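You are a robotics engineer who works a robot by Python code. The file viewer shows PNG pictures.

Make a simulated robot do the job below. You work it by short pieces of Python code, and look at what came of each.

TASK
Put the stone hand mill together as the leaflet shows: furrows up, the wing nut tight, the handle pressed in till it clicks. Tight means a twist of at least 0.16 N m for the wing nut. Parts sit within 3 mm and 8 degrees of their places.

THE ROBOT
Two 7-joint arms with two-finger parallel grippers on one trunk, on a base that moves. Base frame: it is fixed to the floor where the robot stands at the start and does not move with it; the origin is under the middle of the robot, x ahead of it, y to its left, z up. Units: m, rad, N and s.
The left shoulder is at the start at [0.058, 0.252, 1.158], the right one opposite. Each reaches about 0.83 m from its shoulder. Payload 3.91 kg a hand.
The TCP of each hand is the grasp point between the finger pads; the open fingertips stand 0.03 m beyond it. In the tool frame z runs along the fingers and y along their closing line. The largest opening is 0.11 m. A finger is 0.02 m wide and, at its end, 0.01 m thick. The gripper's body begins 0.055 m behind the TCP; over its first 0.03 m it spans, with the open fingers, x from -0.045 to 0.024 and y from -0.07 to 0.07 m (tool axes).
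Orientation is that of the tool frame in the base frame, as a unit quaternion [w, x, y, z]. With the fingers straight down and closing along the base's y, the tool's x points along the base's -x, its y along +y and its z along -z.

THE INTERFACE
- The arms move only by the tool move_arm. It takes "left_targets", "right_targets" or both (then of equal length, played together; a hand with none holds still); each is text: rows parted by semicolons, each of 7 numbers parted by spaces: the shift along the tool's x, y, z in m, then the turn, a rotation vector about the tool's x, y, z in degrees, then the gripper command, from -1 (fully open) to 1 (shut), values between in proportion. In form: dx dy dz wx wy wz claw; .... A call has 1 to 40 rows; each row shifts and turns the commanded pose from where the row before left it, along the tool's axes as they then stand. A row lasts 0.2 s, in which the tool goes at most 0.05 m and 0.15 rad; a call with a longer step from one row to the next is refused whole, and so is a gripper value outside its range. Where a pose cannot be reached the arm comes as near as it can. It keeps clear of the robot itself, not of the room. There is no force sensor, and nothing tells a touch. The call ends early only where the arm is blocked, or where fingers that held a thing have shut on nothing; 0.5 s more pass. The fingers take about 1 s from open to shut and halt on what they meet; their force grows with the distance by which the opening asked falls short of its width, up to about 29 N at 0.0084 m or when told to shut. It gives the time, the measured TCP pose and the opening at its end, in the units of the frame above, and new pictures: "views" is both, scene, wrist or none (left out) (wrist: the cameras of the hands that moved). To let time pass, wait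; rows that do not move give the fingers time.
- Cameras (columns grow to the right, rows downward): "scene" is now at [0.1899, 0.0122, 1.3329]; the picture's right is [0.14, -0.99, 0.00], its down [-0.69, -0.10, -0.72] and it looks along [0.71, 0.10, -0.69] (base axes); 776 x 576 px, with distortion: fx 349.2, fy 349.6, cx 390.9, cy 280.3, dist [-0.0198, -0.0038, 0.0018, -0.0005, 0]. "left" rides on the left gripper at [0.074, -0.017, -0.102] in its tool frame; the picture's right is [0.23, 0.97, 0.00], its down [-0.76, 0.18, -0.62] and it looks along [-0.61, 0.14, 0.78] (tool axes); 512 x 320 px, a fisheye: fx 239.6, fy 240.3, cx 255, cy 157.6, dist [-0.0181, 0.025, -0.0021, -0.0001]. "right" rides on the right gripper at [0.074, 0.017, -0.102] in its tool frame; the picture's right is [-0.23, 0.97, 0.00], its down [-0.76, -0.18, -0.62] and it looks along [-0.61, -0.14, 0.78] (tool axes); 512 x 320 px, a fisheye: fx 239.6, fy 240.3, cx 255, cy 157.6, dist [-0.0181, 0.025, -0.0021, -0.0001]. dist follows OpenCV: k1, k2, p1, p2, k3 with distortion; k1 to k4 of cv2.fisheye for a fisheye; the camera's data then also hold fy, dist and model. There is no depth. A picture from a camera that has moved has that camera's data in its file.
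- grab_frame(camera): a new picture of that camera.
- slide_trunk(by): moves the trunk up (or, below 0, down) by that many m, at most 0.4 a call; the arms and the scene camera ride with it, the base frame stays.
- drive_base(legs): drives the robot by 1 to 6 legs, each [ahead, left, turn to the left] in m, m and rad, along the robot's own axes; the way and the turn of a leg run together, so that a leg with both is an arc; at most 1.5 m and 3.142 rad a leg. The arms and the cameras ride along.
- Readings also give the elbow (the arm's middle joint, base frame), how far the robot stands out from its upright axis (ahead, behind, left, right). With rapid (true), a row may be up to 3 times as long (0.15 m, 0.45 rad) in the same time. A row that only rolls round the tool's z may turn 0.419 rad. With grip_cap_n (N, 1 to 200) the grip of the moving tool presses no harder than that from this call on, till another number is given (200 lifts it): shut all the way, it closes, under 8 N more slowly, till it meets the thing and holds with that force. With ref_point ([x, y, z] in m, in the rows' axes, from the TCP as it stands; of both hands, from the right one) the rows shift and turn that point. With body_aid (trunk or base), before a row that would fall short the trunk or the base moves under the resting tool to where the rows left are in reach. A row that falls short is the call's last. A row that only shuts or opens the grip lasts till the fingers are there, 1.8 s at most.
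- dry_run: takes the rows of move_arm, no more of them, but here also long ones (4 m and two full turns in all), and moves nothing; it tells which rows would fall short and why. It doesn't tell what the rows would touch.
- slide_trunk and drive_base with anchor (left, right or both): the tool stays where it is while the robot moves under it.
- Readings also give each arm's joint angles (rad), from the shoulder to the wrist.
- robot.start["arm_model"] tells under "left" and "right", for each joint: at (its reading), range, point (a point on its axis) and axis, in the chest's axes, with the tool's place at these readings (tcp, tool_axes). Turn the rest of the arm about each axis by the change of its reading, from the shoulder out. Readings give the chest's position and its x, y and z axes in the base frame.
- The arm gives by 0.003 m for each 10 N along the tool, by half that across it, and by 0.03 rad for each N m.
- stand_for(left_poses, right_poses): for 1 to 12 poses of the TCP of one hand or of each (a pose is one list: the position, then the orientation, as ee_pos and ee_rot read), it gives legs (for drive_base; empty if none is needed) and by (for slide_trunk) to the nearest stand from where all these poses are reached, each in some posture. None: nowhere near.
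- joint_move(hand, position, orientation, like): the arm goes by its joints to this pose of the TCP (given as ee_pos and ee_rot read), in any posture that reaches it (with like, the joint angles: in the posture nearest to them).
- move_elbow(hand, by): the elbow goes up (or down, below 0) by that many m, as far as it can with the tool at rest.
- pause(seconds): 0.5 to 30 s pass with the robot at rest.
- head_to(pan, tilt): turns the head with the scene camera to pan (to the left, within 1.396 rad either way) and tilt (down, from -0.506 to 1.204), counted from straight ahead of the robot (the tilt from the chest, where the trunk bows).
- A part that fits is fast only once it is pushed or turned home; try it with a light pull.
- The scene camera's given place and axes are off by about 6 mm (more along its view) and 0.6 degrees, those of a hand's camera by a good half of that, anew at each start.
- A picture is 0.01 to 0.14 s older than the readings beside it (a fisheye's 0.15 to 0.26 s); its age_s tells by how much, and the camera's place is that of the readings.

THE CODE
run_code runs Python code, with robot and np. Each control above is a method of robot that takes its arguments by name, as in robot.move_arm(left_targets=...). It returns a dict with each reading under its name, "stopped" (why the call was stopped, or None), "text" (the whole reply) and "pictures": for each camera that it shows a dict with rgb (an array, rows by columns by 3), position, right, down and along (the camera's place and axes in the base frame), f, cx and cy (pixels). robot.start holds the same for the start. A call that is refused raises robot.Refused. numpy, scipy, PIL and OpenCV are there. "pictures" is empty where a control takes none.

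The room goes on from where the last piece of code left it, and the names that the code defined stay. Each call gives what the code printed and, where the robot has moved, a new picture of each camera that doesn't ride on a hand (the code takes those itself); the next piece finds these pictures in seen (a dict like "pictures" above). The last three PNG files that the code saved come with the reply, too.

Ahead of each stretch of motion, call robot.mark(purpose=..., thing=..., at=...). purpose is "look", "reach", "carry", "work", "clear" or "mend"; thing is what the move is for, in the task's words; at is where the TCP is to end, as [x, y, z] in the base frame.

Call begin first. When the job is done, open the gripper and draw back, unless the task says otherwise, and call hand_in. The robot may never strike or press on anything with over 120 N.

Request:
begin()

```text
The code runs in /workdir/runs/start0.
time: 0.0
left_ee_pos: [0.3198, 0.3601, 1.1979]
left_ee_rot: [0.001, -0.001, 1.0, 0.0]
left_gripper_width: 0.11
left_joint angles: [0.562, 2.152, 0.34, 2.124, 2.311, -1.625, 0.641]
left_elbow: [0.0617, 0.5259, 1.3534]
right_ee_pos: [0.3211, -0.3282, 1.1846]
right_ee_rot: [-0.001, -0.001, 1.0, 0.0]
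right_gripper_width: 0.1102
right_joint angles: [0.243, 2.012, 0.756, 2.18, -0.901, 1.719, -2.269]
right_elbow: [0.1091, -0.5436, 1.3125]
trunk travel left (down, up): [-0.42, 0.095]
robot x, y, heading: [-0.0026, -0.001, -0.004]
stands out: [0.374, 0.283, 0.606, 0.622]
chest position: [0.0405, -0.0005, 1.1663]
chest axes: [[0.9084, 0.0, -0.4181], [0.0, 1.0, 0.0], [0.4181, 0.0, 0.9084]]
head pan, tilt: [0.143, 0.768]
at 0 s; pictures: scene
```

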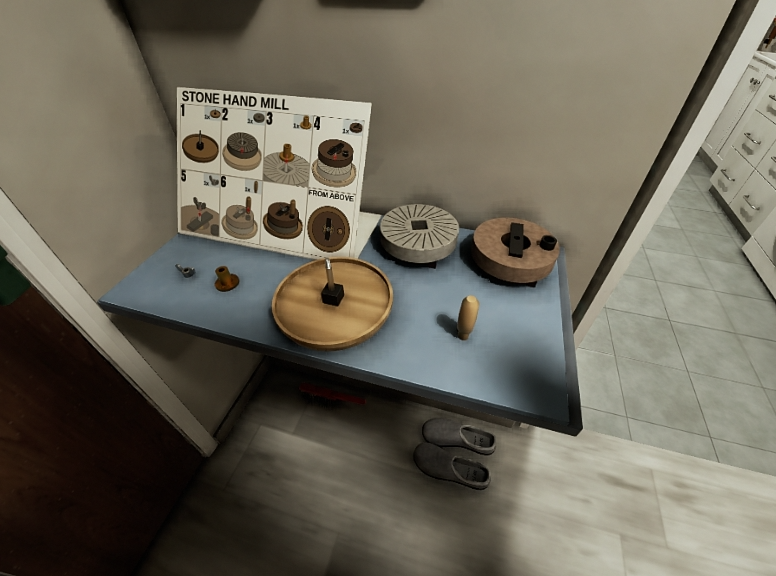

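```python
import cv2, json
from PIL import Image
S=robot.start
print(S.keys())
for k,v in S.items():
    if k not in('pictures','text'): print(k,v)
p=S['pictures']['scene']
print({k:v for k,v in p.items() if k!='rgb'})
def crop(rgb,x0,y0,x1,y1,s,name):
    im=Image.fromarray(rgb[y0:y1,x0:x1]).resize((int((x1-x0)*s),int((y1-y0)*s)),Image.BICUBIC); im.save(name)
crop(p['rgb'],165,80,385,270,6,'a.png')
crop(p['rgb'],365,190,575,350,6,'b.png')
crop(p['rgb'],160,240,405,360,5,'c.png')
```

```text
dict_keys(['stopped', 'text', 'time', 'left_ee_pos', 'left_ee_rot', 'left_gripper_width', 'left_joint angles', 'left_elbow', 'right_ee_pos', 'right_ee_rot', 'right_gripper_width', 'right_joint angles', 'right_elbow', 'trunk travel left (down, up)', 'robot x, y, heading', 'stands out', 'chest position', 'chest axes', 'head pan, tilt', 'pictures', 'arm_model'])
stopped None
time 0.0
left_ee_pos [0.3198, 0.3601, 1.1979]
left_ee_rot [0.001, -0.001, 1.0, 0.0]
left_gripper_width 0.11
left_joint angles [0.562, 2.152, 0.34, 2.124, 2.311, -1.625, 0.641]
left_elbow [0.0617, 0.5259, 1.3534]
right_ee_pos [0.3211, -0.3282, 1.1846]
right_ee_rot [-0.001, -0.001, 1.0, 0.0]
right_gripper_width 0.1102
right_joint angles [0.243, 2.012, 0.756, 2.18, -0.901, 1.719, -2.269]
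right_elbow [0.1091, -0.5436, 1.3125]
trunk travel left (down, up) [-0.42, 0.095]
robot x, y, heading [-0.0026, -0.001, -0.004]
stands out [0.374, 0.283, 0.606, 0.622]
chest position [0.0405, -0.0005, 1.1663]
chest axes [[0.9084, 0.0, -0.4181], [0.0, 1.0, 0.0], [0.4181, 0.0, 0.9084]]
head pan, tilt [0.143, 0.768]
arm_model {'left': {'at': [0.56287, 2.15217, 0.34034, 2.12424, 2.31064, -1.62403, 0.63984], 'range': [[-1.15192, 2.96706], [-0.40143, 2.56563], [-2.56563, 2.56563], [0.03491, 2.51327], [-2.86234, 2.86234], [-2.00713, 2.00713], [-3.00197, 3.00197]], 'point': [[0.02, 0.182, 0.0], [0.02, 0.252, 0.0], [-0.0093, 0.3354, 0.0464], [-0.0581, 0.5246, 0.1767], [0.014, 0.4845, 0.238], [0.1615, 0.3602, 0.3183], [0.1845, 0.3602, 0.2684]], 'axis': [[0.0, -1.0, 0.0], [0.8458, 0.0, 0.5336], [0.293, -0.8357, -0.4645], [0.7026, 0.5177, -0.4882], [-0.7056, 0.5952, -0.3844], [-0.5413, -0.8029, -0.2496], [-0.419, 0.0002, 0.908]], 'slides': [False, False, False, False, False, False, False], 'tcp': [0.2411, 0.3602, 0.1458], 'tool_axes': [[-0.908, -0.0013, -0.419], [-0.0011, 1.0, -0.0008], [0.419, -0.0002, -0.908]]}, 'right': {'at': [0.24208, 2.01202, 0.75608, 2.17957, -0.90076, 1.7188, -2.26928], 'range': [[-1.15192, 2.96706], [-0.40143, 2.56563], [-2.56563, 2.56563], [0.03491, 2.51327], [-2.86234, 2.86234], [-2.00713, 2.00713], [-3.00197, 3.00197]], 'point': [[0.02, -0.182, 0.0], [0.02, -0.252, 0.0], [0.0098, -0.3423, 0.0414], [0.0027, -0.5441, 0.1613], [0.0604, -0.4869, 0.2241], [0.1682, -0.3287, 0.3077], [0.1912, -0.3287, 0.2577]], 'axis': [[0.0, -1.0, 0.0], [-0.9708, 0.0, -0.2397], [-0.1024, -0.9042, 0.4146], [-0.8237, 0.3107, 0.4742], [0.516, 0.7575, 0.4], [-0.6957, 0.643, -0.3202], [0.4181, 0.0001, -0.9084]], 'slides': [False, False, False, False, False, False, False], 'tcp': [0.2477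, -0.3286, 0.1351], 'tool_axes': [[-0.9084, -0.0001, -0.4181], [-0.0001, 1.0, 0.0], [0.4181, 0.0001, -0.9084]]}}
{'position': array([0.1899, 0.0122, 1.3329]), 'right': array([ 0.1421, -0.9899,  0.    ]), 'down': array([-0.6878, -0.0987, -0.7192]), 'along': array([ 0.7119,  0.1022, -0.6949]), 'f': 349.2, 'cx': 390.9, 'cy': 280.3, 'fy': 349.6, 'dist': array([-0.0198, -0.0038,  0.0018, -0.0005,  0.    ]), 'model': 'radial', 'age_s': 0.039}
at 0 s; pictures: a.png, b.png, c.png
```

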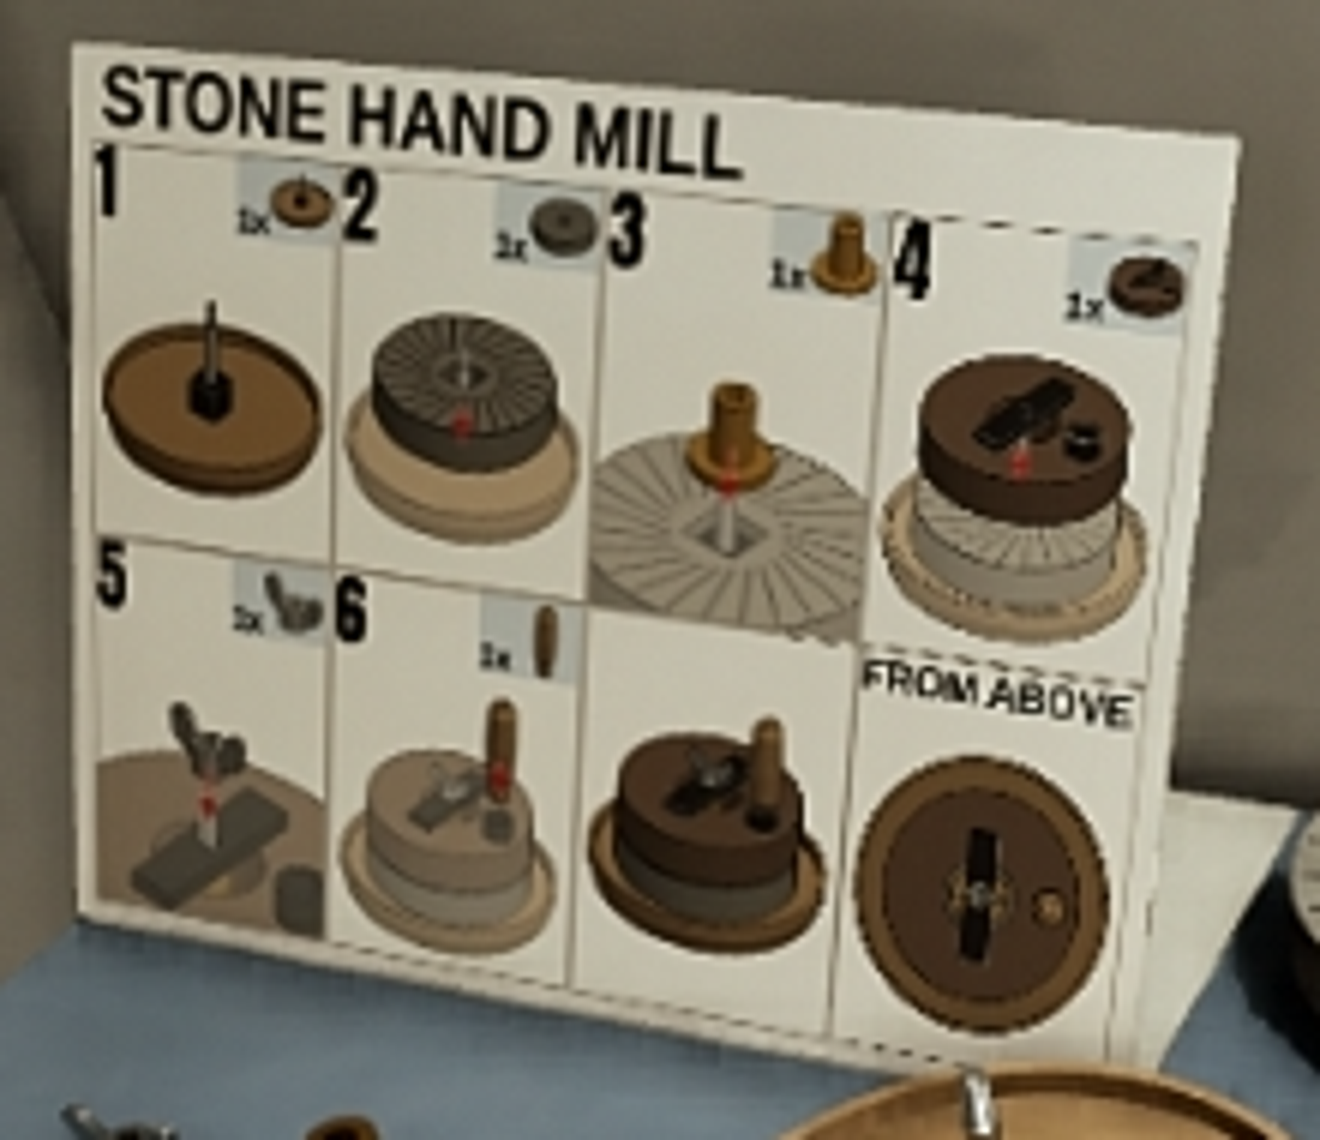

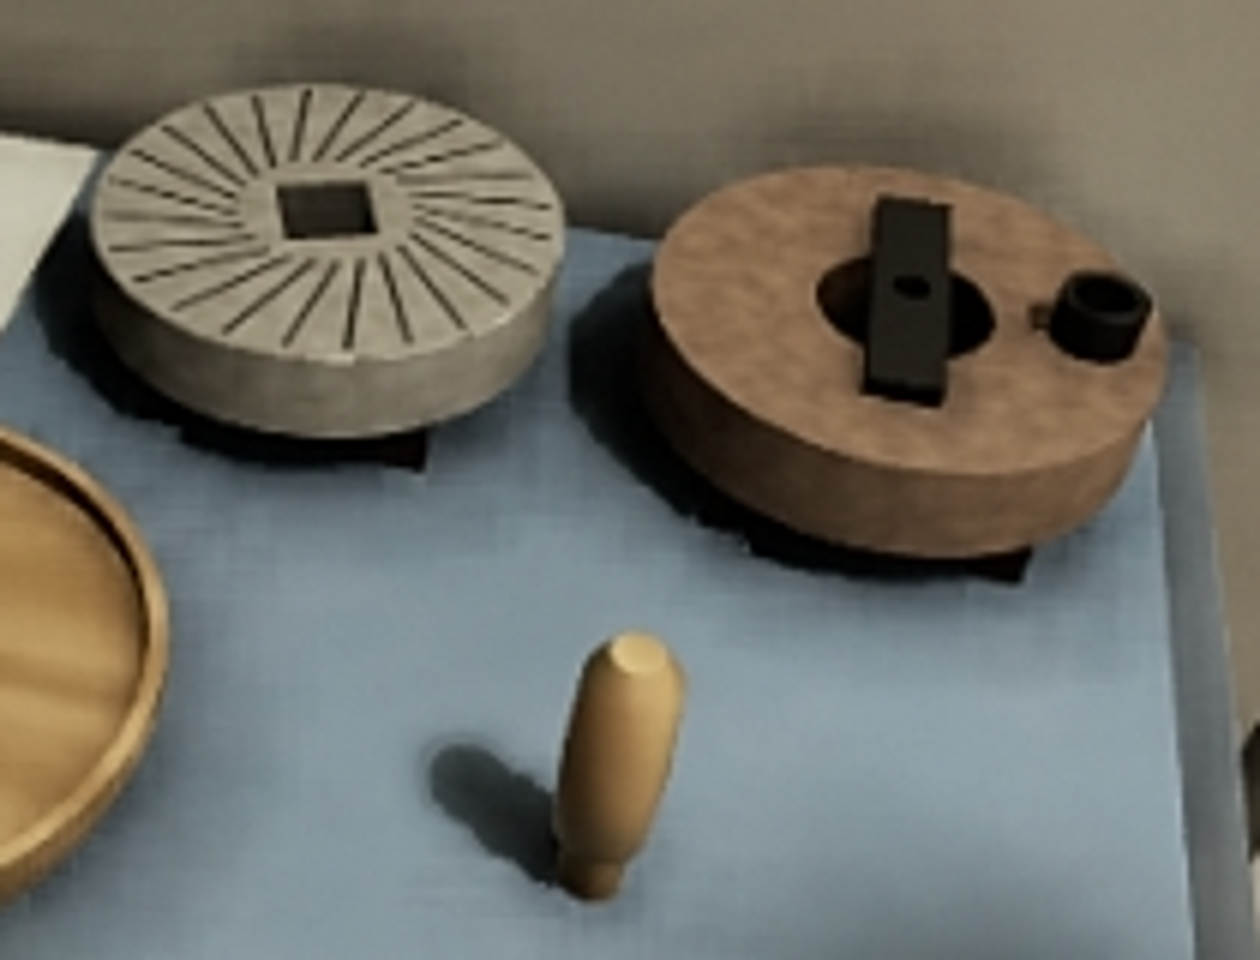

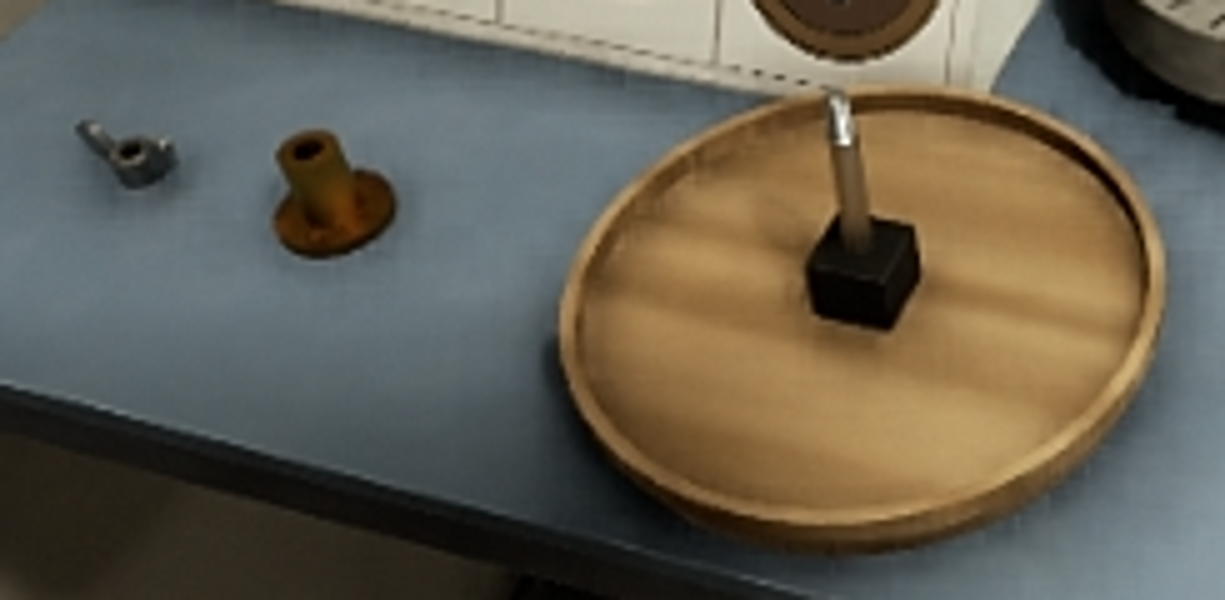

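```python
L0=robot.grab_frame(camera='left')['pictures']['left']
R0=robot.grab_frame(camera='right')['pictures']['right']
S0=S['pictures']['scene']
for P in (L0,R0): print({k:v for k,v in P.items() if k!='rgb'})
crop(L0['rgb'],0,0,512,320,2.5,'a.png');crop(R0['rgb'],0,0,512,320,2.5,'b.png')
```

```text
{'position': array([0.2461, 0.3426, 1.2997]), 'right': array([-2.277e-01,  9.737e-01, -3.000e-04]), 'down': array([0.7609, 0.178 , 0.624 ]), 'along': array([ 0.6076,  0.1419, -0.7815]), 'f': 239.6, 'cx': 255.0, 'cy': 157.6, 'fy': 240.3, 'dist': array([-0.0181,  0.025 , -0.0021, -0.0001]), 'model': 'fisheye', 'age_s': 0.185}
{'position': array([ 0.2497, -0.3106,  1.2883]), 'right': array([ 0.2271,  0.9739, -0.001 ]), 'down': array([ 0.7626, -0.1772,  0.6221]), 'along': array([ 0.6056, -0.142 , -0.783 ]), 'f': 239.6, 'cx': 255.0, 'cy': 157.6, 'fy': 240.3, 'dist': array([-0.0181,  0.025 , -0.0021, -0.0001]), 'model': 'fisheye', 'age_s': 0.199}
at 0 s; pictures: a.png, b.png
```

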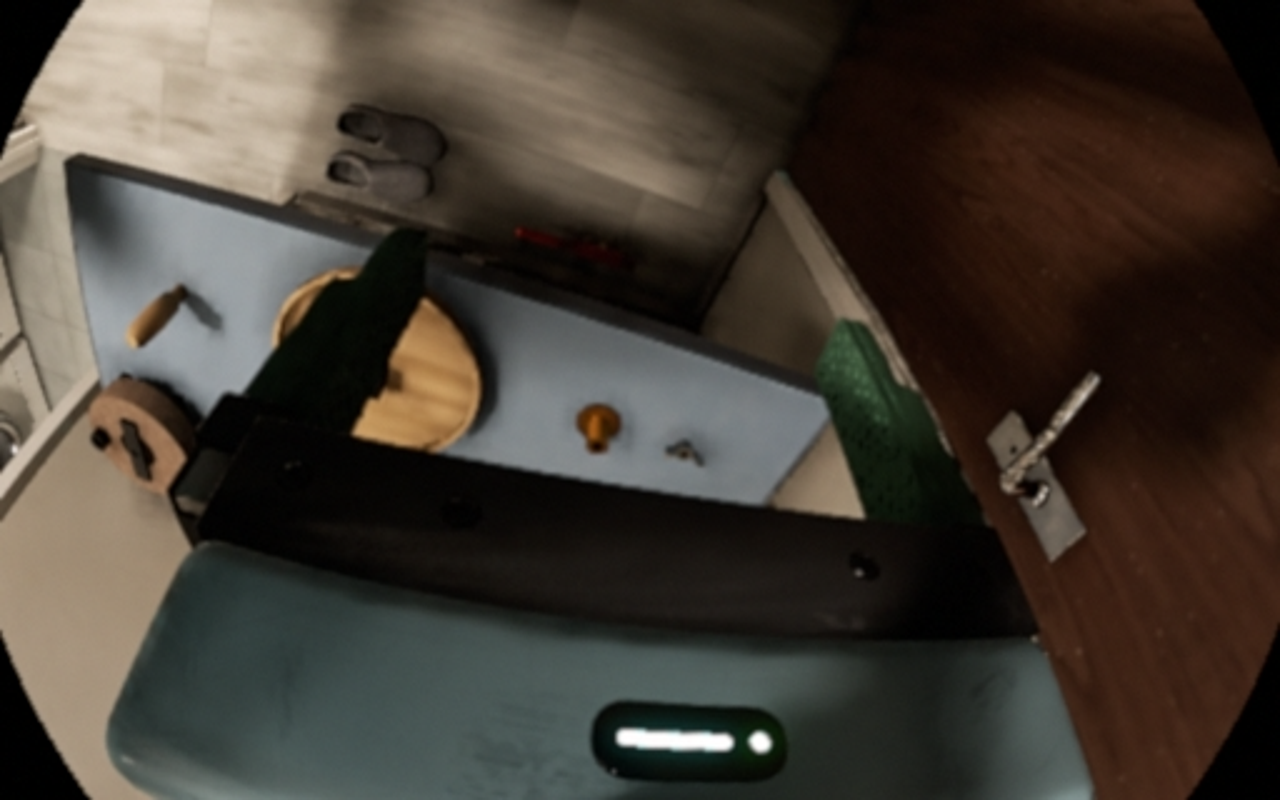

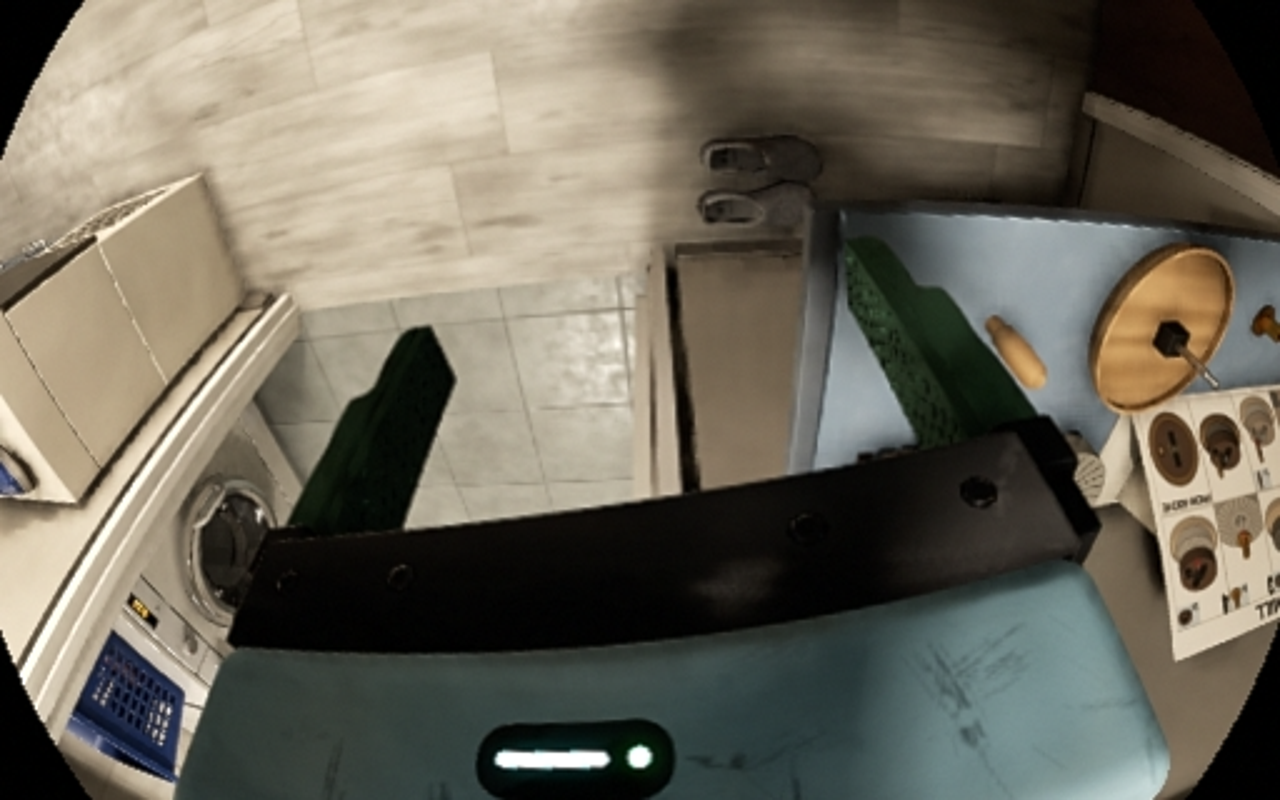

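```python
from scipy.spatial.transform import Rotation as Rot
from scipy.optimize import least_squares
from PIL import ImageDraw
def Kmat(P): return np.array([[P['f'],0,P['cx']],[0,P.get('fy',P['f']),P['cy']],[0,0,1.]])
def Rcam(P):
    M=np.array([P['right'],P['down'],P['along']],float).T
    u,s,vt=np.linalg.svd(M); return u@vt
def ray(P,uv):
    uv=np.array(uv,float).reshape(-1,1,2)
    if P['model']=='fisheye': n=cv2.fisheye.undistortPoints(uv,Kmat(P),np.array(P['dist'],float).reshape(4,1))
    else: n=cv2.undistortPoints(uv,Kmat(P),np.array(P['dist'],float))
    n=n.reshape(-1,2); d=np.c_[n,np.ones(len(n))]@Rcam(P).T
    d/=np.linalg.norm(d,axis=1)[:,None]
    return d if len(d)>1 else d[0]
def proj(P,X):
    X=np.array(X,float); one=X.ndim==1
    c=(X.reshape(-1,3)-P['position'])@Rcam(P)
    K=Kmat(P);k=P['dist']
    if P['model']=='fisheye':
        r=np.hypot(c[:,0],c[:,1])+1e-12; th=np.arctan2(r,c[:,2])
        td=th*(1+k[0]*th**2+k[1]*th**4+k[2]*th**6+k[3]*th**8)
        uv=np.c_[K[0,0]*td*c[:,0]/r+K[0,2],K[1,1]*td*c[:,1]/r+K[1,2]]
    else:
        uv=cv2.projectPoints(c.reshape(-1,1,3),np.zeros(3),np.zeros(3),K,np.array(k,float))[0].reshape(-1,2)
    return uv[0] if one else uv
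def onz(P,uv,z):
    d=np.atleast_2d(ray(P,uv)); o=np.array(P['position']); X=o+d*((z-o[2])/d[:,2])[:,None]
    return X if len(X)>1 else X[0]
def tri(obs):
    A=np.zeros((3,3));b=np.zeros(3)
    for P,uv in obs:
        d=ray(P,uv);M=np.eye(3)-np.outer(d,d);A+=M;b+=M@np.array(P['position'])
    X=np.linalg.solve(A,b)
    return X,[np.round(proj(P,X)-uv,1).tolist() for P,uv in obs]
def view(P,x0,y0,x1,y1,s,name,pts=None,lines=None,gamma=1.0,grid=10):
    rgb=P['rgb']
    if gamma!=1: rgb=(255*(rgb/255.)**gamma).astype(np.uint8)
    im=Image.fromarray(rgb).crop((x0,y0,x1,y1)).resize((int((x1-x0)*s),int((y1-y0)*s)),Image.BICUBIC)
    d=ImageDraw.Draw(im)
    f=lambda u,v:((u-x0+.5)*s,(v-y0+.5)*s)
    if grid:
        for u in range((x0//grid+1)*grid,x1,grid):
            a=f(u,0)[0]; d.line([a,0,a,6],fill=(255,255,0)); d.text((a+2,6),str(u),fill=(255,255,0))
        for v in range((y0//grid+1)*grid,y1,grid):
            a=f(0,v)[1]; d.line([0,a,6,a],fill=(255,255,0)); d.text((8,a-4),str(v),fill=(255,255,0))
    for X in (pts if pts is not None else []):
        u,v=f(*proj(P,X)); d.line([u-5,v,u+5,v],fill=(255,0,0)); d.line([u,v-5,u,v+5],fill=(255,0,0))
    for Ls in (lines or []):
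        uv=proj(P,np.array(Ls)); d.line([f(*q) for q in uv],fill=(0,255,0),width=1)
    im.save(name)
def px(x0,y0,s,a,b): return (x0+a/s-.5,y0+b/s-.5)
def circ(c,r,n=72):
    t=np.linspace(0,2*np.pi,n+1); return np.array(c)+np.c_[r*np.cos(t),r*np.sin(t),0*t]
np.set_printoptions(precision=4,suppress=True)
view(L0,20,50,300,210,5,'a.png',grid=20);view(R0,370,70,512,200,8,'b.png')
```

```text
at 0 s; pictures: a.png, b.png
```

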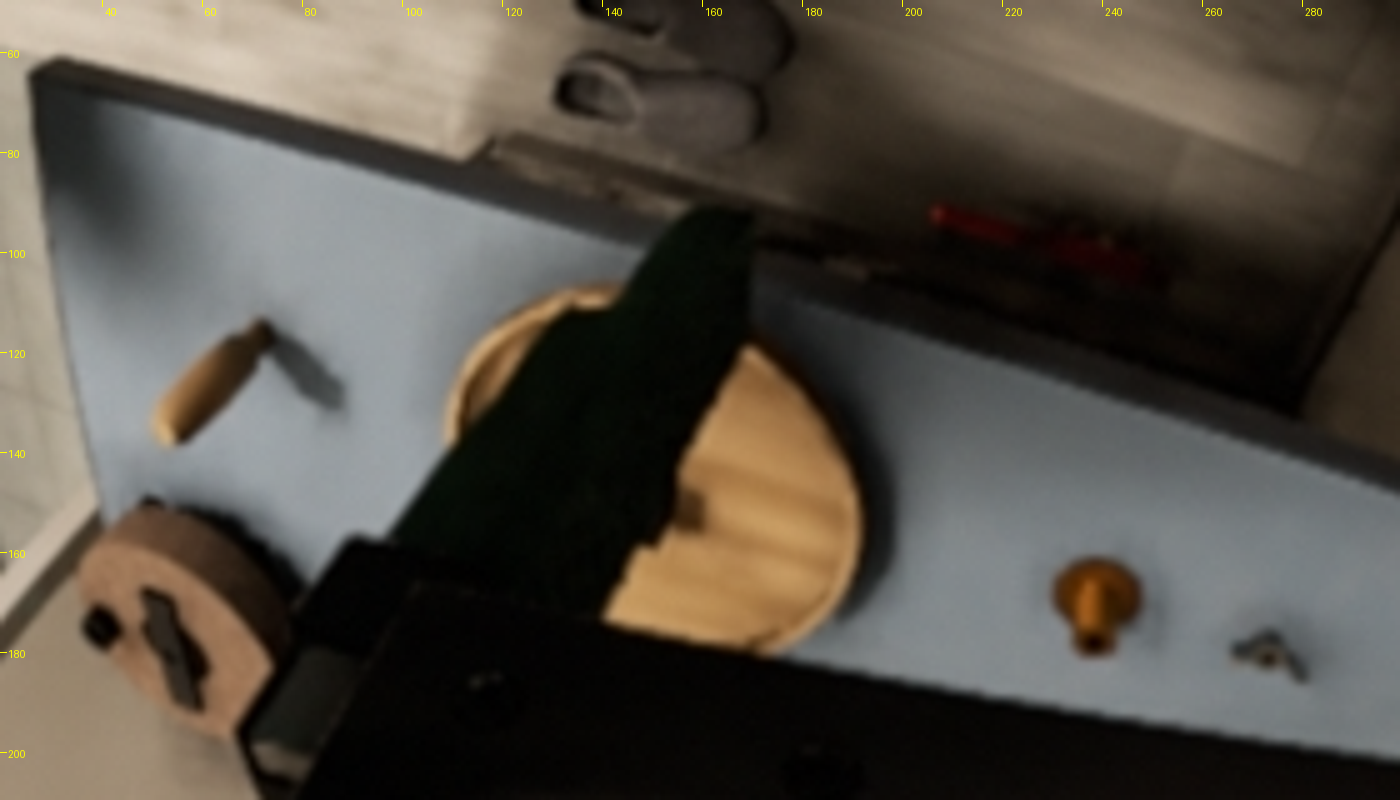

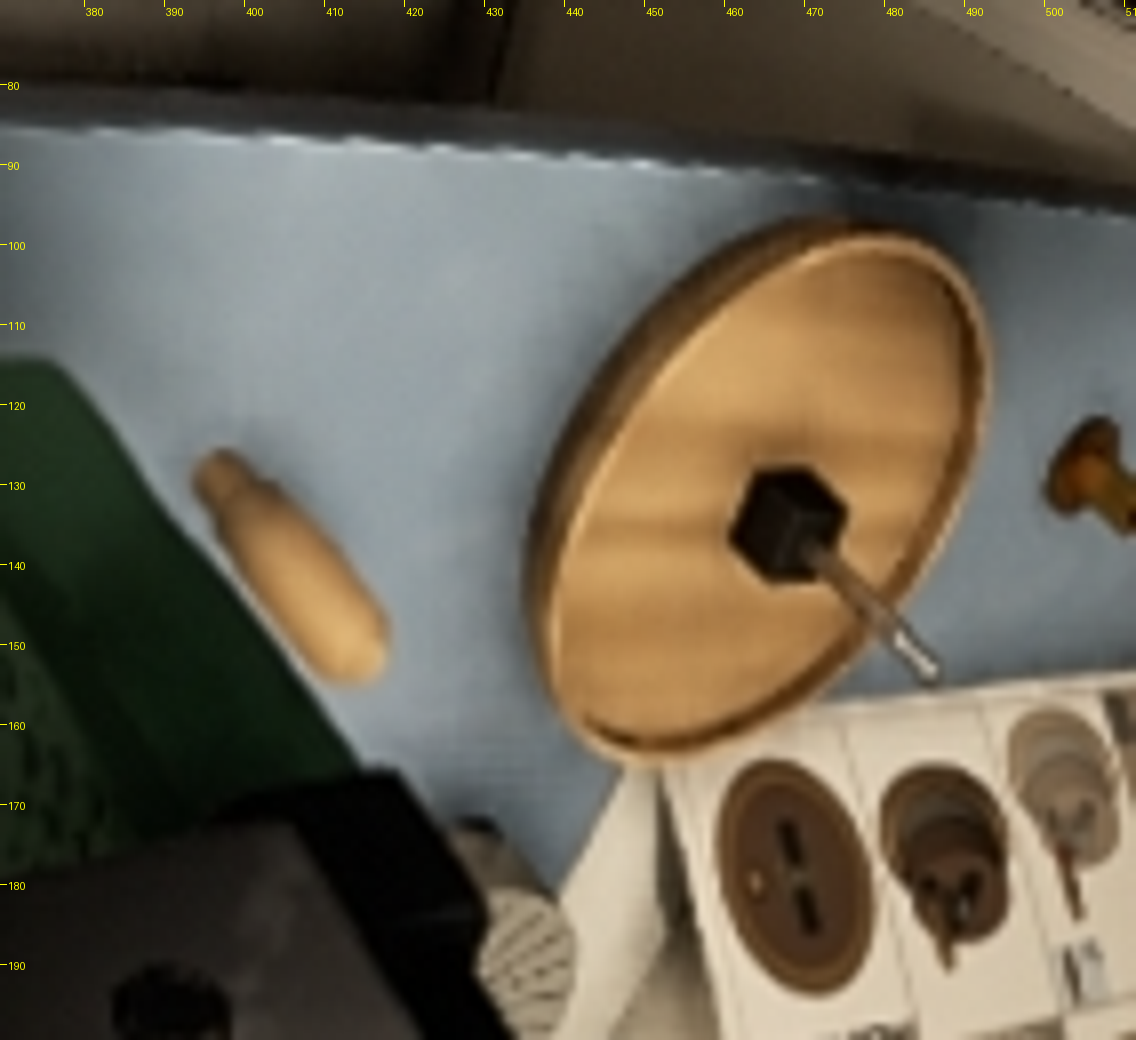

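```python
sb=lambda a,b:px(365,190,6,a,b); sc=lambda a,b:px(160,240,5,a,b)
la=lambda a,b:px(20,50,5,a,b); ra=lambda a,b:px(370,70,8,a,b)
print('handle top',tri([(S0,sb(640,654)),(L0,la(165,432)),(R0,ra(360,663))]))
print('handle bot',tri([(S0,sb(588,878)),(L0,la(264,329)),(R0,ra(215,472))]))
print('spindle top',tri([(S0,sc(836,95)),(R0,ra(932,677))]))
print('block top',tri([(S0,sc(860,247)),(R0,ra(810,545))]))
print('bush top',tri([(S0,sc(306,149)),(L0,la(1094,642))]))
print('bush base',tri([(S0,sc(335,211)),(L0,la(1097,597)),(R0,ra(1084,468))]))
print('nut top',tri([(S0,sc(131,153)),(L0,la(1268,657))]))
print('upper hole',tri([(S0,sb(912,287)),(L0,la(170,652))]))
print('socket top',tri([(S0,sb(1108,292)),(L0,la(95,630))]))
print('tablecorner',tri([(S0,(99,302)),(L0,(829/2.5,400/2.5))]))
print('tablecorner',tri([(S0,(582,427)),(L0,la(30,73)),(R0,(812/2.5,208/2.5))]))
```

```text
handle top (array([ 0.5584, -0.0537,  0.9572]), [[-0.9, -2.5], [-0.6, 0.9], [-1.0, -2.7]])
handle bot (array([ 0.556 , -0.0535,  0.8702]), [[-0.6, -2.4], [-0.5, 0.9], [-0.8, -2.6]])
spindle top (array([0.5977, 0.1731, 0.977 ]), [[0.4, -3.7], [-0.5, -2.4]])
block top (array([0.5952, 0.1725, 0.9112]), [[0.4, -3.5], [-0.5, -2.3]])
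bush top (array([0.618 , 0.3909, 0.903 ]), [[0.2, -1.1], [0.2, -0.9]])
bush base (array([0.6225, 0.3911, 0.8724]), [[0.8, -3.3], [-0.0, 0.7], [-0.4, -2.6]])
nut top (array([0.6289, 0.4777, 0.8807]), [[0.2, -1.3], [0.2, -1.0]])
upper hole (array([ 0.7532, -0.1494,  0.9288]), [[-0.1, 0.7], [-0.1, 0.4]])
socket top (array([ 0.7447, -0.2057,  0.9378]), [[-0.3, 1.5], [-0.2, 0.9]])
tablecorner (array([0.5381, 0.5987, 0.8722]), [[0.9, -2.6], [0.5, -2.0]])
tablecorner (array([ 0.431 , -0.2168,  0.8557]), [[-3.0, -2.0], [-0.9, 0.6], [-1.3, -1.8]])
at 0 s; pictures: none, as the robot has not moved
```

```python
def avg(cam,n=6):
    Ps=[robot.grab_frame(camera=cam)['pictures'][cam] for i in range(n)]
    P=dict(Ps[-1]); P['rgb']=np.mean([q['rgb'] for q in Ps],axis=0).round().astype(np.uint8); P['cam']=cam
    return P
r=robot.grab_frame(camera='scene'); print(r['text'])
S0=avg('scene');L0=avg('left');R0=avg('right')
view(S0,368,195,472,280,12,'a.png',gamma=0.5);view(S0,460,208,570,298,12,'b.png',gamma=0.5);view(S0,265,250,400,355,10,'c.png',gamma=0.5)
```

```text
taken
at 0 s; pictures: a.png, b.png, c.png
```

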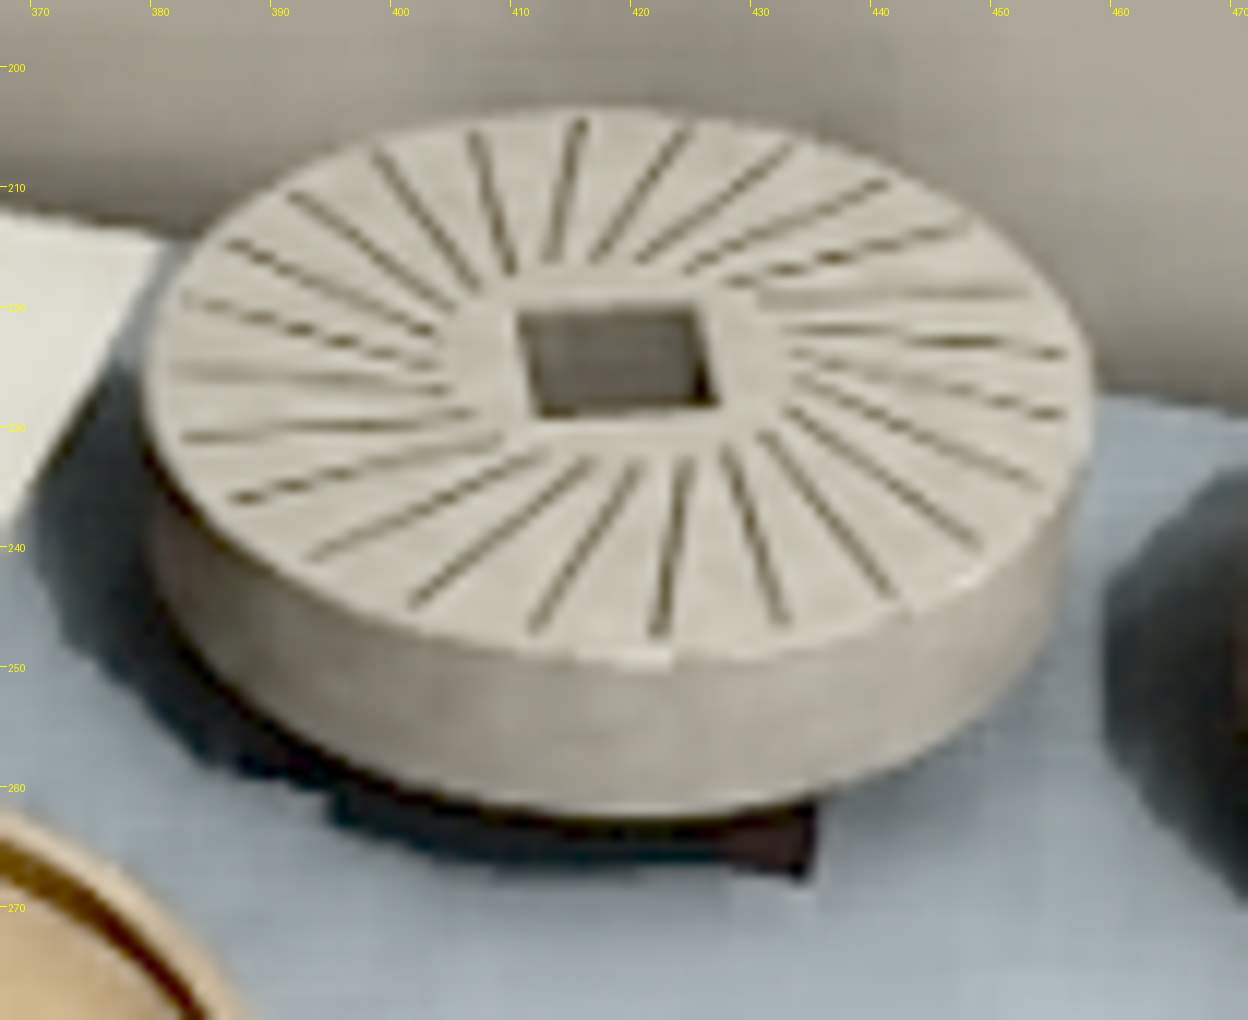

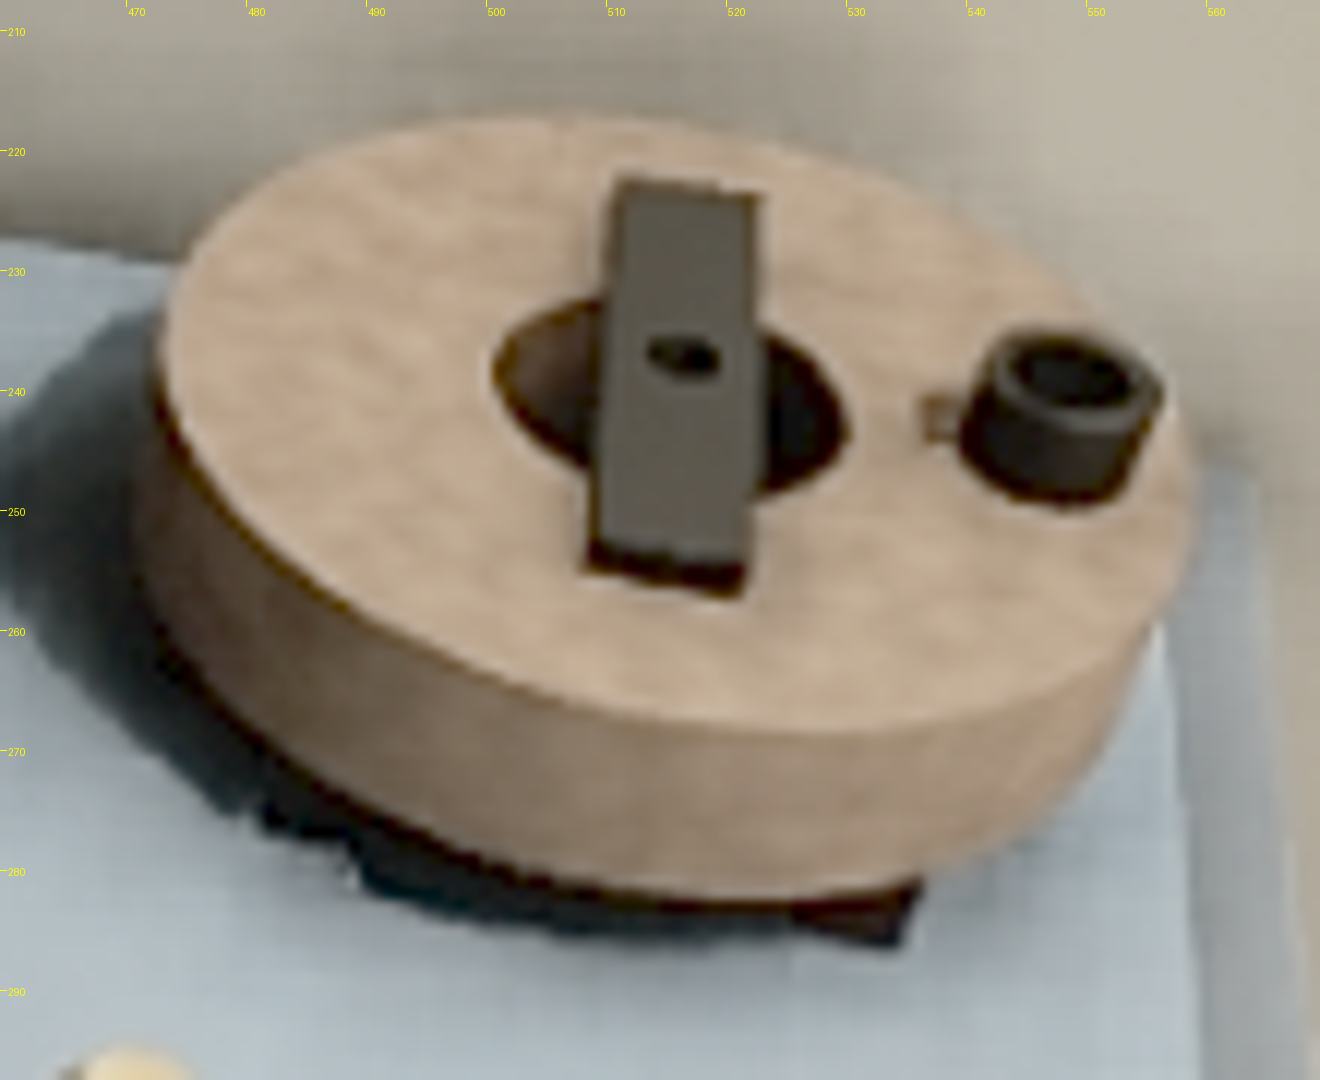

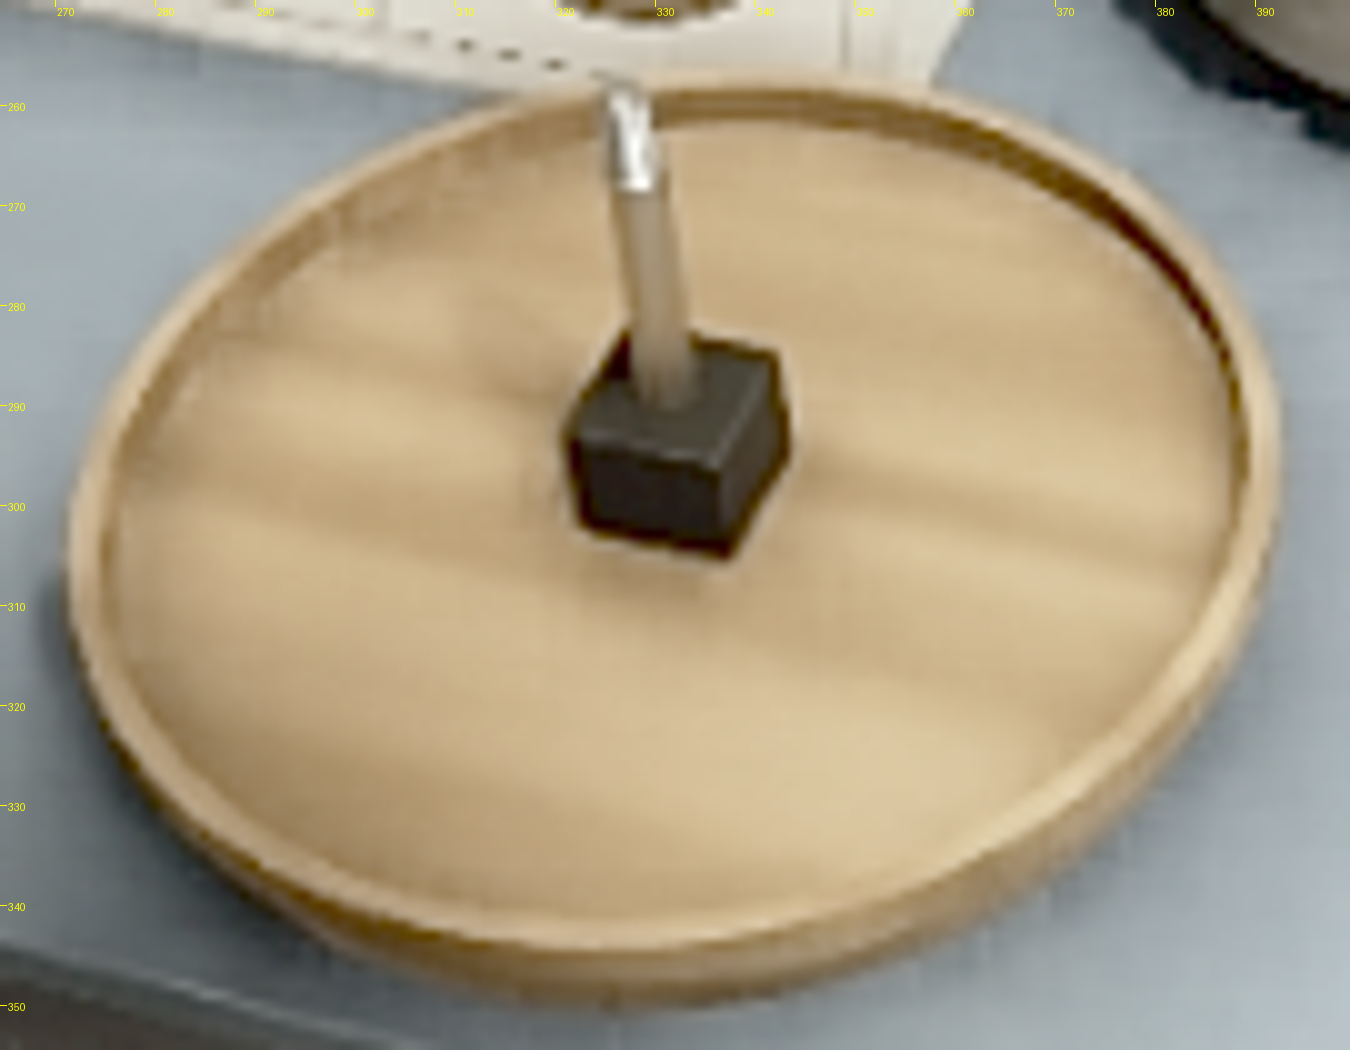

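```python
def fitc(X):
    A=np.c_[2*X[:,0],2*X[:,1],np.ones(len(X))];b=X[:,0]**2+X[:,1]**2
    s=np.linalg.lstsq(A,b,rcond=None)[0];r=np.sqrt(s[2]+s[0]**2+s[1]**2)
    return s[:2],round(r,4),round(np.std(np.hypot(X[:,0]-s[0],X[:,1]-s[1])),5)
A_=lambda a,b:px(368,195,12,a,b);B_=lambda a,b:px(460,208,12,a,b);C_=lambda a,b:px(265,250,10,a,b)
lo_top=[A_(*q) for q in [(143,380),(200,230),(350,140),(600,105),(850,150),(1020,255),(1096,400),(1050,520),(900,615),(660,660),(420,625),(230,530)]]
lo_bot=[A_(*q) for q in [(170,610),(280,725),(450,795),(660,817),(830,790),(970,715),(1050,610)]]
up_top=[B_(*q) for q in [(160,345),(230,200),(400,128),(600,115),(820,160),(1000,250),(1195,480),(1160,610),(1020,705),(820,733),(560,695),(330,590),(200,470)]]
up_bot=[B_(*q) for q in [(150,610),(260,745),(450,850),(700,902),(900,880),(1030,820)]]
tr_top=[C_(*q) for q in [(68,560),(130,370),(300,200),(500,105),(750,70),(1000,110),(1180,220),(1280,420),(1230,640),(1070,800),(850,910),(600,948),(350,910),(160,790)]]
tr_bot=[C_(*q) for q in [(250,890),(420,980),(620,1010),(850,965),(1050,860),(1180,735)]]
for z in (0.915,0.92,0.925):
    print(z,'lo',fitc(onz(S0,lo_top,z)),'up',fitc(onz(S0,up_top,z)))
for z in (0.88,0.885,0.89):
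    print(z,'lob',fitc(onz(S0,lo_bot,z)),'upb',fitc(onz(S0,up_bot,z)))
for z in (0.87,0.88,0.89,0.895): print(z,'tray',fitc(onz(S0,tr_top,z)),fitc(onz(S0,tr_bot,z)))
sq=onz(S0,[A_(515,312),A_(698,304),A_(720,407),A_(533,419)],0.92);print(sq)
def sqinfo(sq):
    e=np.roll(sq,-1,0)-sq; print('centre',sq.mean(0),'len',np.linalg.norm(e,axis=1),'ang',(np.degrees(np.arctan2(e[:,1],e[:,0]))+45)%90-45)
sqinfo(sq)
sqinfo(onz(S0,[C_(622,328),C_(778,352),C_(720,462),C_(562,432)],0.908))
print('block bottom',onz(S0,[C_(580,528),C_(732,560),C_(792,450)],0.882))
sqinfo(onz(S0,[B_(615,175),B_(762,192),B_(750,565),B_(590,538)],0.93))
print('socket',onz(S0,[B_(990,365),B_(1163,395)],0.94),onz(S0,[B_(1020,368),B_(1130,388)],0.94))
print('eye',onz(S0,[B_(492,370),B_(850,430)],0.924), 'hole',onz(S0,[B_(645,352),B_(722,362)],0.93))
print('battens',onz(S0,[A_(810,882),A_(715,868),A_(330,820),B_(902,948),B_(795,928),B_(365,885)],0.87))
print('back edge',onz(S0,[A_(1100,397),B_(0,237),B_(180,263),B_(1250,470),(178,233)],0.87))
print('front edge',onz(S0,[(99,302),(300,356),(568,424)],0.87))
print('leaflet bottom',onz(S0,[(178,233),(300,255),(356,262),(381,214)],0.87))
print('leaflet top r',tri([(S0,(371.5,102.5)),(R0,(1176/2.5,660/2.5))]))
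print('slippers',onz(S0,[(414,455),(488,488),(450,484),(494,450),(423,428)],0.0))
print('red',onz(S0,[(300,390),(367,405)],0.0))
print('left wall',onz(S0,[(213,455),(140,570),(265,365)],0.0))
```

```text
0.915 lo (array([0.7906, 0.0404]), np.float64(0.0819), np.float64(0.00057)) up (array([ 0.7635, -0.1512]), np.float64(0.0818), np.float64(0.00079))
0.92 lo (array([0.7834, 0.04  ]), np.float64(0.0809), np.float64(0.00057)) up (array([ 0.7566, -0.1493]), np.float64(0.0809), np.float64(0.00078))
0.925 lo (array([0.7762, 0.0397]), np.float64(0.0799), np.float64(0.00056)) up (array([ 0.7498, -0.1473]), np.float64(0.0799), np.float64(0.00077))
0.88 lob (array([0.7914, 0.0408]), np.float64(0.0807), np.float64(0.00021)) upb (array([ 0.7615, -0.1499]), np.float64(0.0803), np.float64(0.0002))
0.885 lob (array([0.7848, 0.0405]), np.float64(0.0798), np.float64(0.00021)) upb (array([ 0.7552, -0.1481]), np.float64(0.0794), np.float64(0.0002))
0.89 lob (array([0.7781, 0.0402]), np.float64(0.0789), np.float64(0.00021)) upb (array([ 0.7488, -0.1463]), np.float64(0.0785), np.float64(0.0002))
0.87 tray (array([0.611 , 0.1799]), np.float64(0.1093), np.float64(0.00049)) (array([0.5901, 0.1739]), np.float64(0.0986), np.float64(0.00061))
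0.88 tray (array([0.6019, 0.1763]), np.float64(0.107), np.float64(0.00048)) (array([0.5815, 0.1704]), np.float64(0.0965), np.float64(0.0006))
0.89 tray (array([0.5928, 0.1727]), np.float64(0.1046), np.float64(0.00047)) (array([0.5728, 0.1669]), np.float64(0.0944), np.float64(0.00058))
0.895 tray (array([0.5882, 0.1709]), np.float64(0.1034), np.float64(0.00046)) (array([0.5685, 0.1652]), np.float64(0.0933), np.float64(0.00058))
[[0.795  0.0582 0.92  ]
 [0.8019 0.0271 0.92  ]
 [0.7721 0.0213 0.92  ]
 [0.7642 0.052  0.92  ]]
centre [0.7833 0.0397 0.92  ] len [0.0319 0.0304 0.0317 0.0314] ang [12.6294 10.9946 14.4362 11.3405]
centre [0.5903 0.1721 0.908 ] len [0.0284 0.0271 0.0284 0.026 ] ang [-3.9221 -7.0229 -6.0762 -7.0295]
block bottom [[0.5803 0.1889 0.882 ]
 [0.5768 0.1607 0.882 ]
 [0.6039 0.1567 0.882 ]]
centre [ 0.7539 -0.1487  0.93  ] len [0.024  0.1014 0.0235 0.0997] ang [-3.3159 -8.2146 -7.3072 -7.9729]
socket [[ 0.7451 -0.1926  0.94  ]
 [ 0.7413 -0.218   0.94  ]] [[ 0.7451 -0.1971  0.94  ]
 [ 0.7423 -0.2132  0.94  ]]
eye [[ 0.7544 -0.1207  0.924 ]
 [ 0.7469 -0.1759  0.924 ]] hole [[ 0.7546 -0.1434  0.93  ]
 [ 0.7537 -0.1553  0.93  ]]
battens [[ 0.7113 -0.0012  0.87  ]
 [ 0.7125  0.0145  0.87  ]
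 [ 0.7153  0.0793  0.87  ]
 [ 0.6863 -0.1898  0.87  ]
 [ 0.6884 -0.1737  0.87  ]
 [ 0.6885 -0.1069  0.87  ]]
back edge [[ 0.8562 -0.0485  0.87  ]
 [ 0.8577 -0.0492  0.87  ]
 [ 0.8542 -0.0827  0.87  ]
 [ 0.8192 -0.2701  0.87  ]
 [ 0.7481  0.5744  0.87  ]]
front edge [[ 0.5336  0.5983  0.87  ]
 [ 0.4761  0.1965  0.87  ]
 [ 0.4231 -0.1954  0.87  ]]
leaflet bottom [[0.7481 0.5744 0.87  ]
 [0.712  0.2768 0.87  ]
 [0.7067 0.1575 0.87  ]
 [0.8852 0.1358 0.87  ]]
leaflet top r (array([0.8447, 0.1404, 1.1357]), [[0.3, -2.9], [-0.3, -1.6]])
slippers [[ 0.6658 -0.0044  0.    ]
 [ 0.5935 -0.2655  0.    ]
 [ 0.5881 -0.1363  0.    ]
 [ 0.7239 -0.2937  0.    ]
 [ 0.7688 -0.029   0.    ]]
red [[0.854  0.4889 0.    ]
 [0.8296 0.2009 0.    ]]
left wall [[0.5591 0.7199 0.    ]
 [0.213  0.7766 0.    ]
 [0.9469 0.6807 0.    ]]
at 0 s; pictures: none, as the robot has not moved
```

```python
def q2R(q): return Rot.from_quat([q[1],q[2],q[3],q[0]]).as_matrix()
def R2q(R):
    q=Rot.from_matrix(R).as_quat(); return [q[3],q[0],q[1],q[2]]
def pose(r,h): return np.array(r[h+'_ee_pos']),q2R(r[h+'_ee_rot'])
def boxlines(p,R,lo,hi):
    c=lambda i,j,k:p+R@np.array([(lo,hi)[i][0],(lo,hi)[j][1],(lo,hi)[k][2]])
    E=[]
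    for a in (0,1):
        for b in (0,1):
            E+= [(c(0,a,b),c(1,a,b)),(c(a,0,b),c(a,1,b)),(c(a,b,0),c(a,b,1))]
    return [np.linspace(u,v,10) for u,v in E]
for h,P,n in (('right',R0,'a.png'),('left',L0,'b.png')):
    p_,R_=pose(S,h)
    ls=boxlines(p_,R_,(-.01,.055,-.055),(.01,.065,.03))+boxlines(p_,R_,(-.01,-.065,-.055),(.01,-.055,.03))+boxlines(p_,R_,(-.045,-.07,-.085),(.024,.07,-.055))
    view(P,40,60,480,300,3.5,n,lines=ls,pts=[p_],gamma=0.45,grid=20)
```

```text
at 0 s; pictures: a.png, b.png
```

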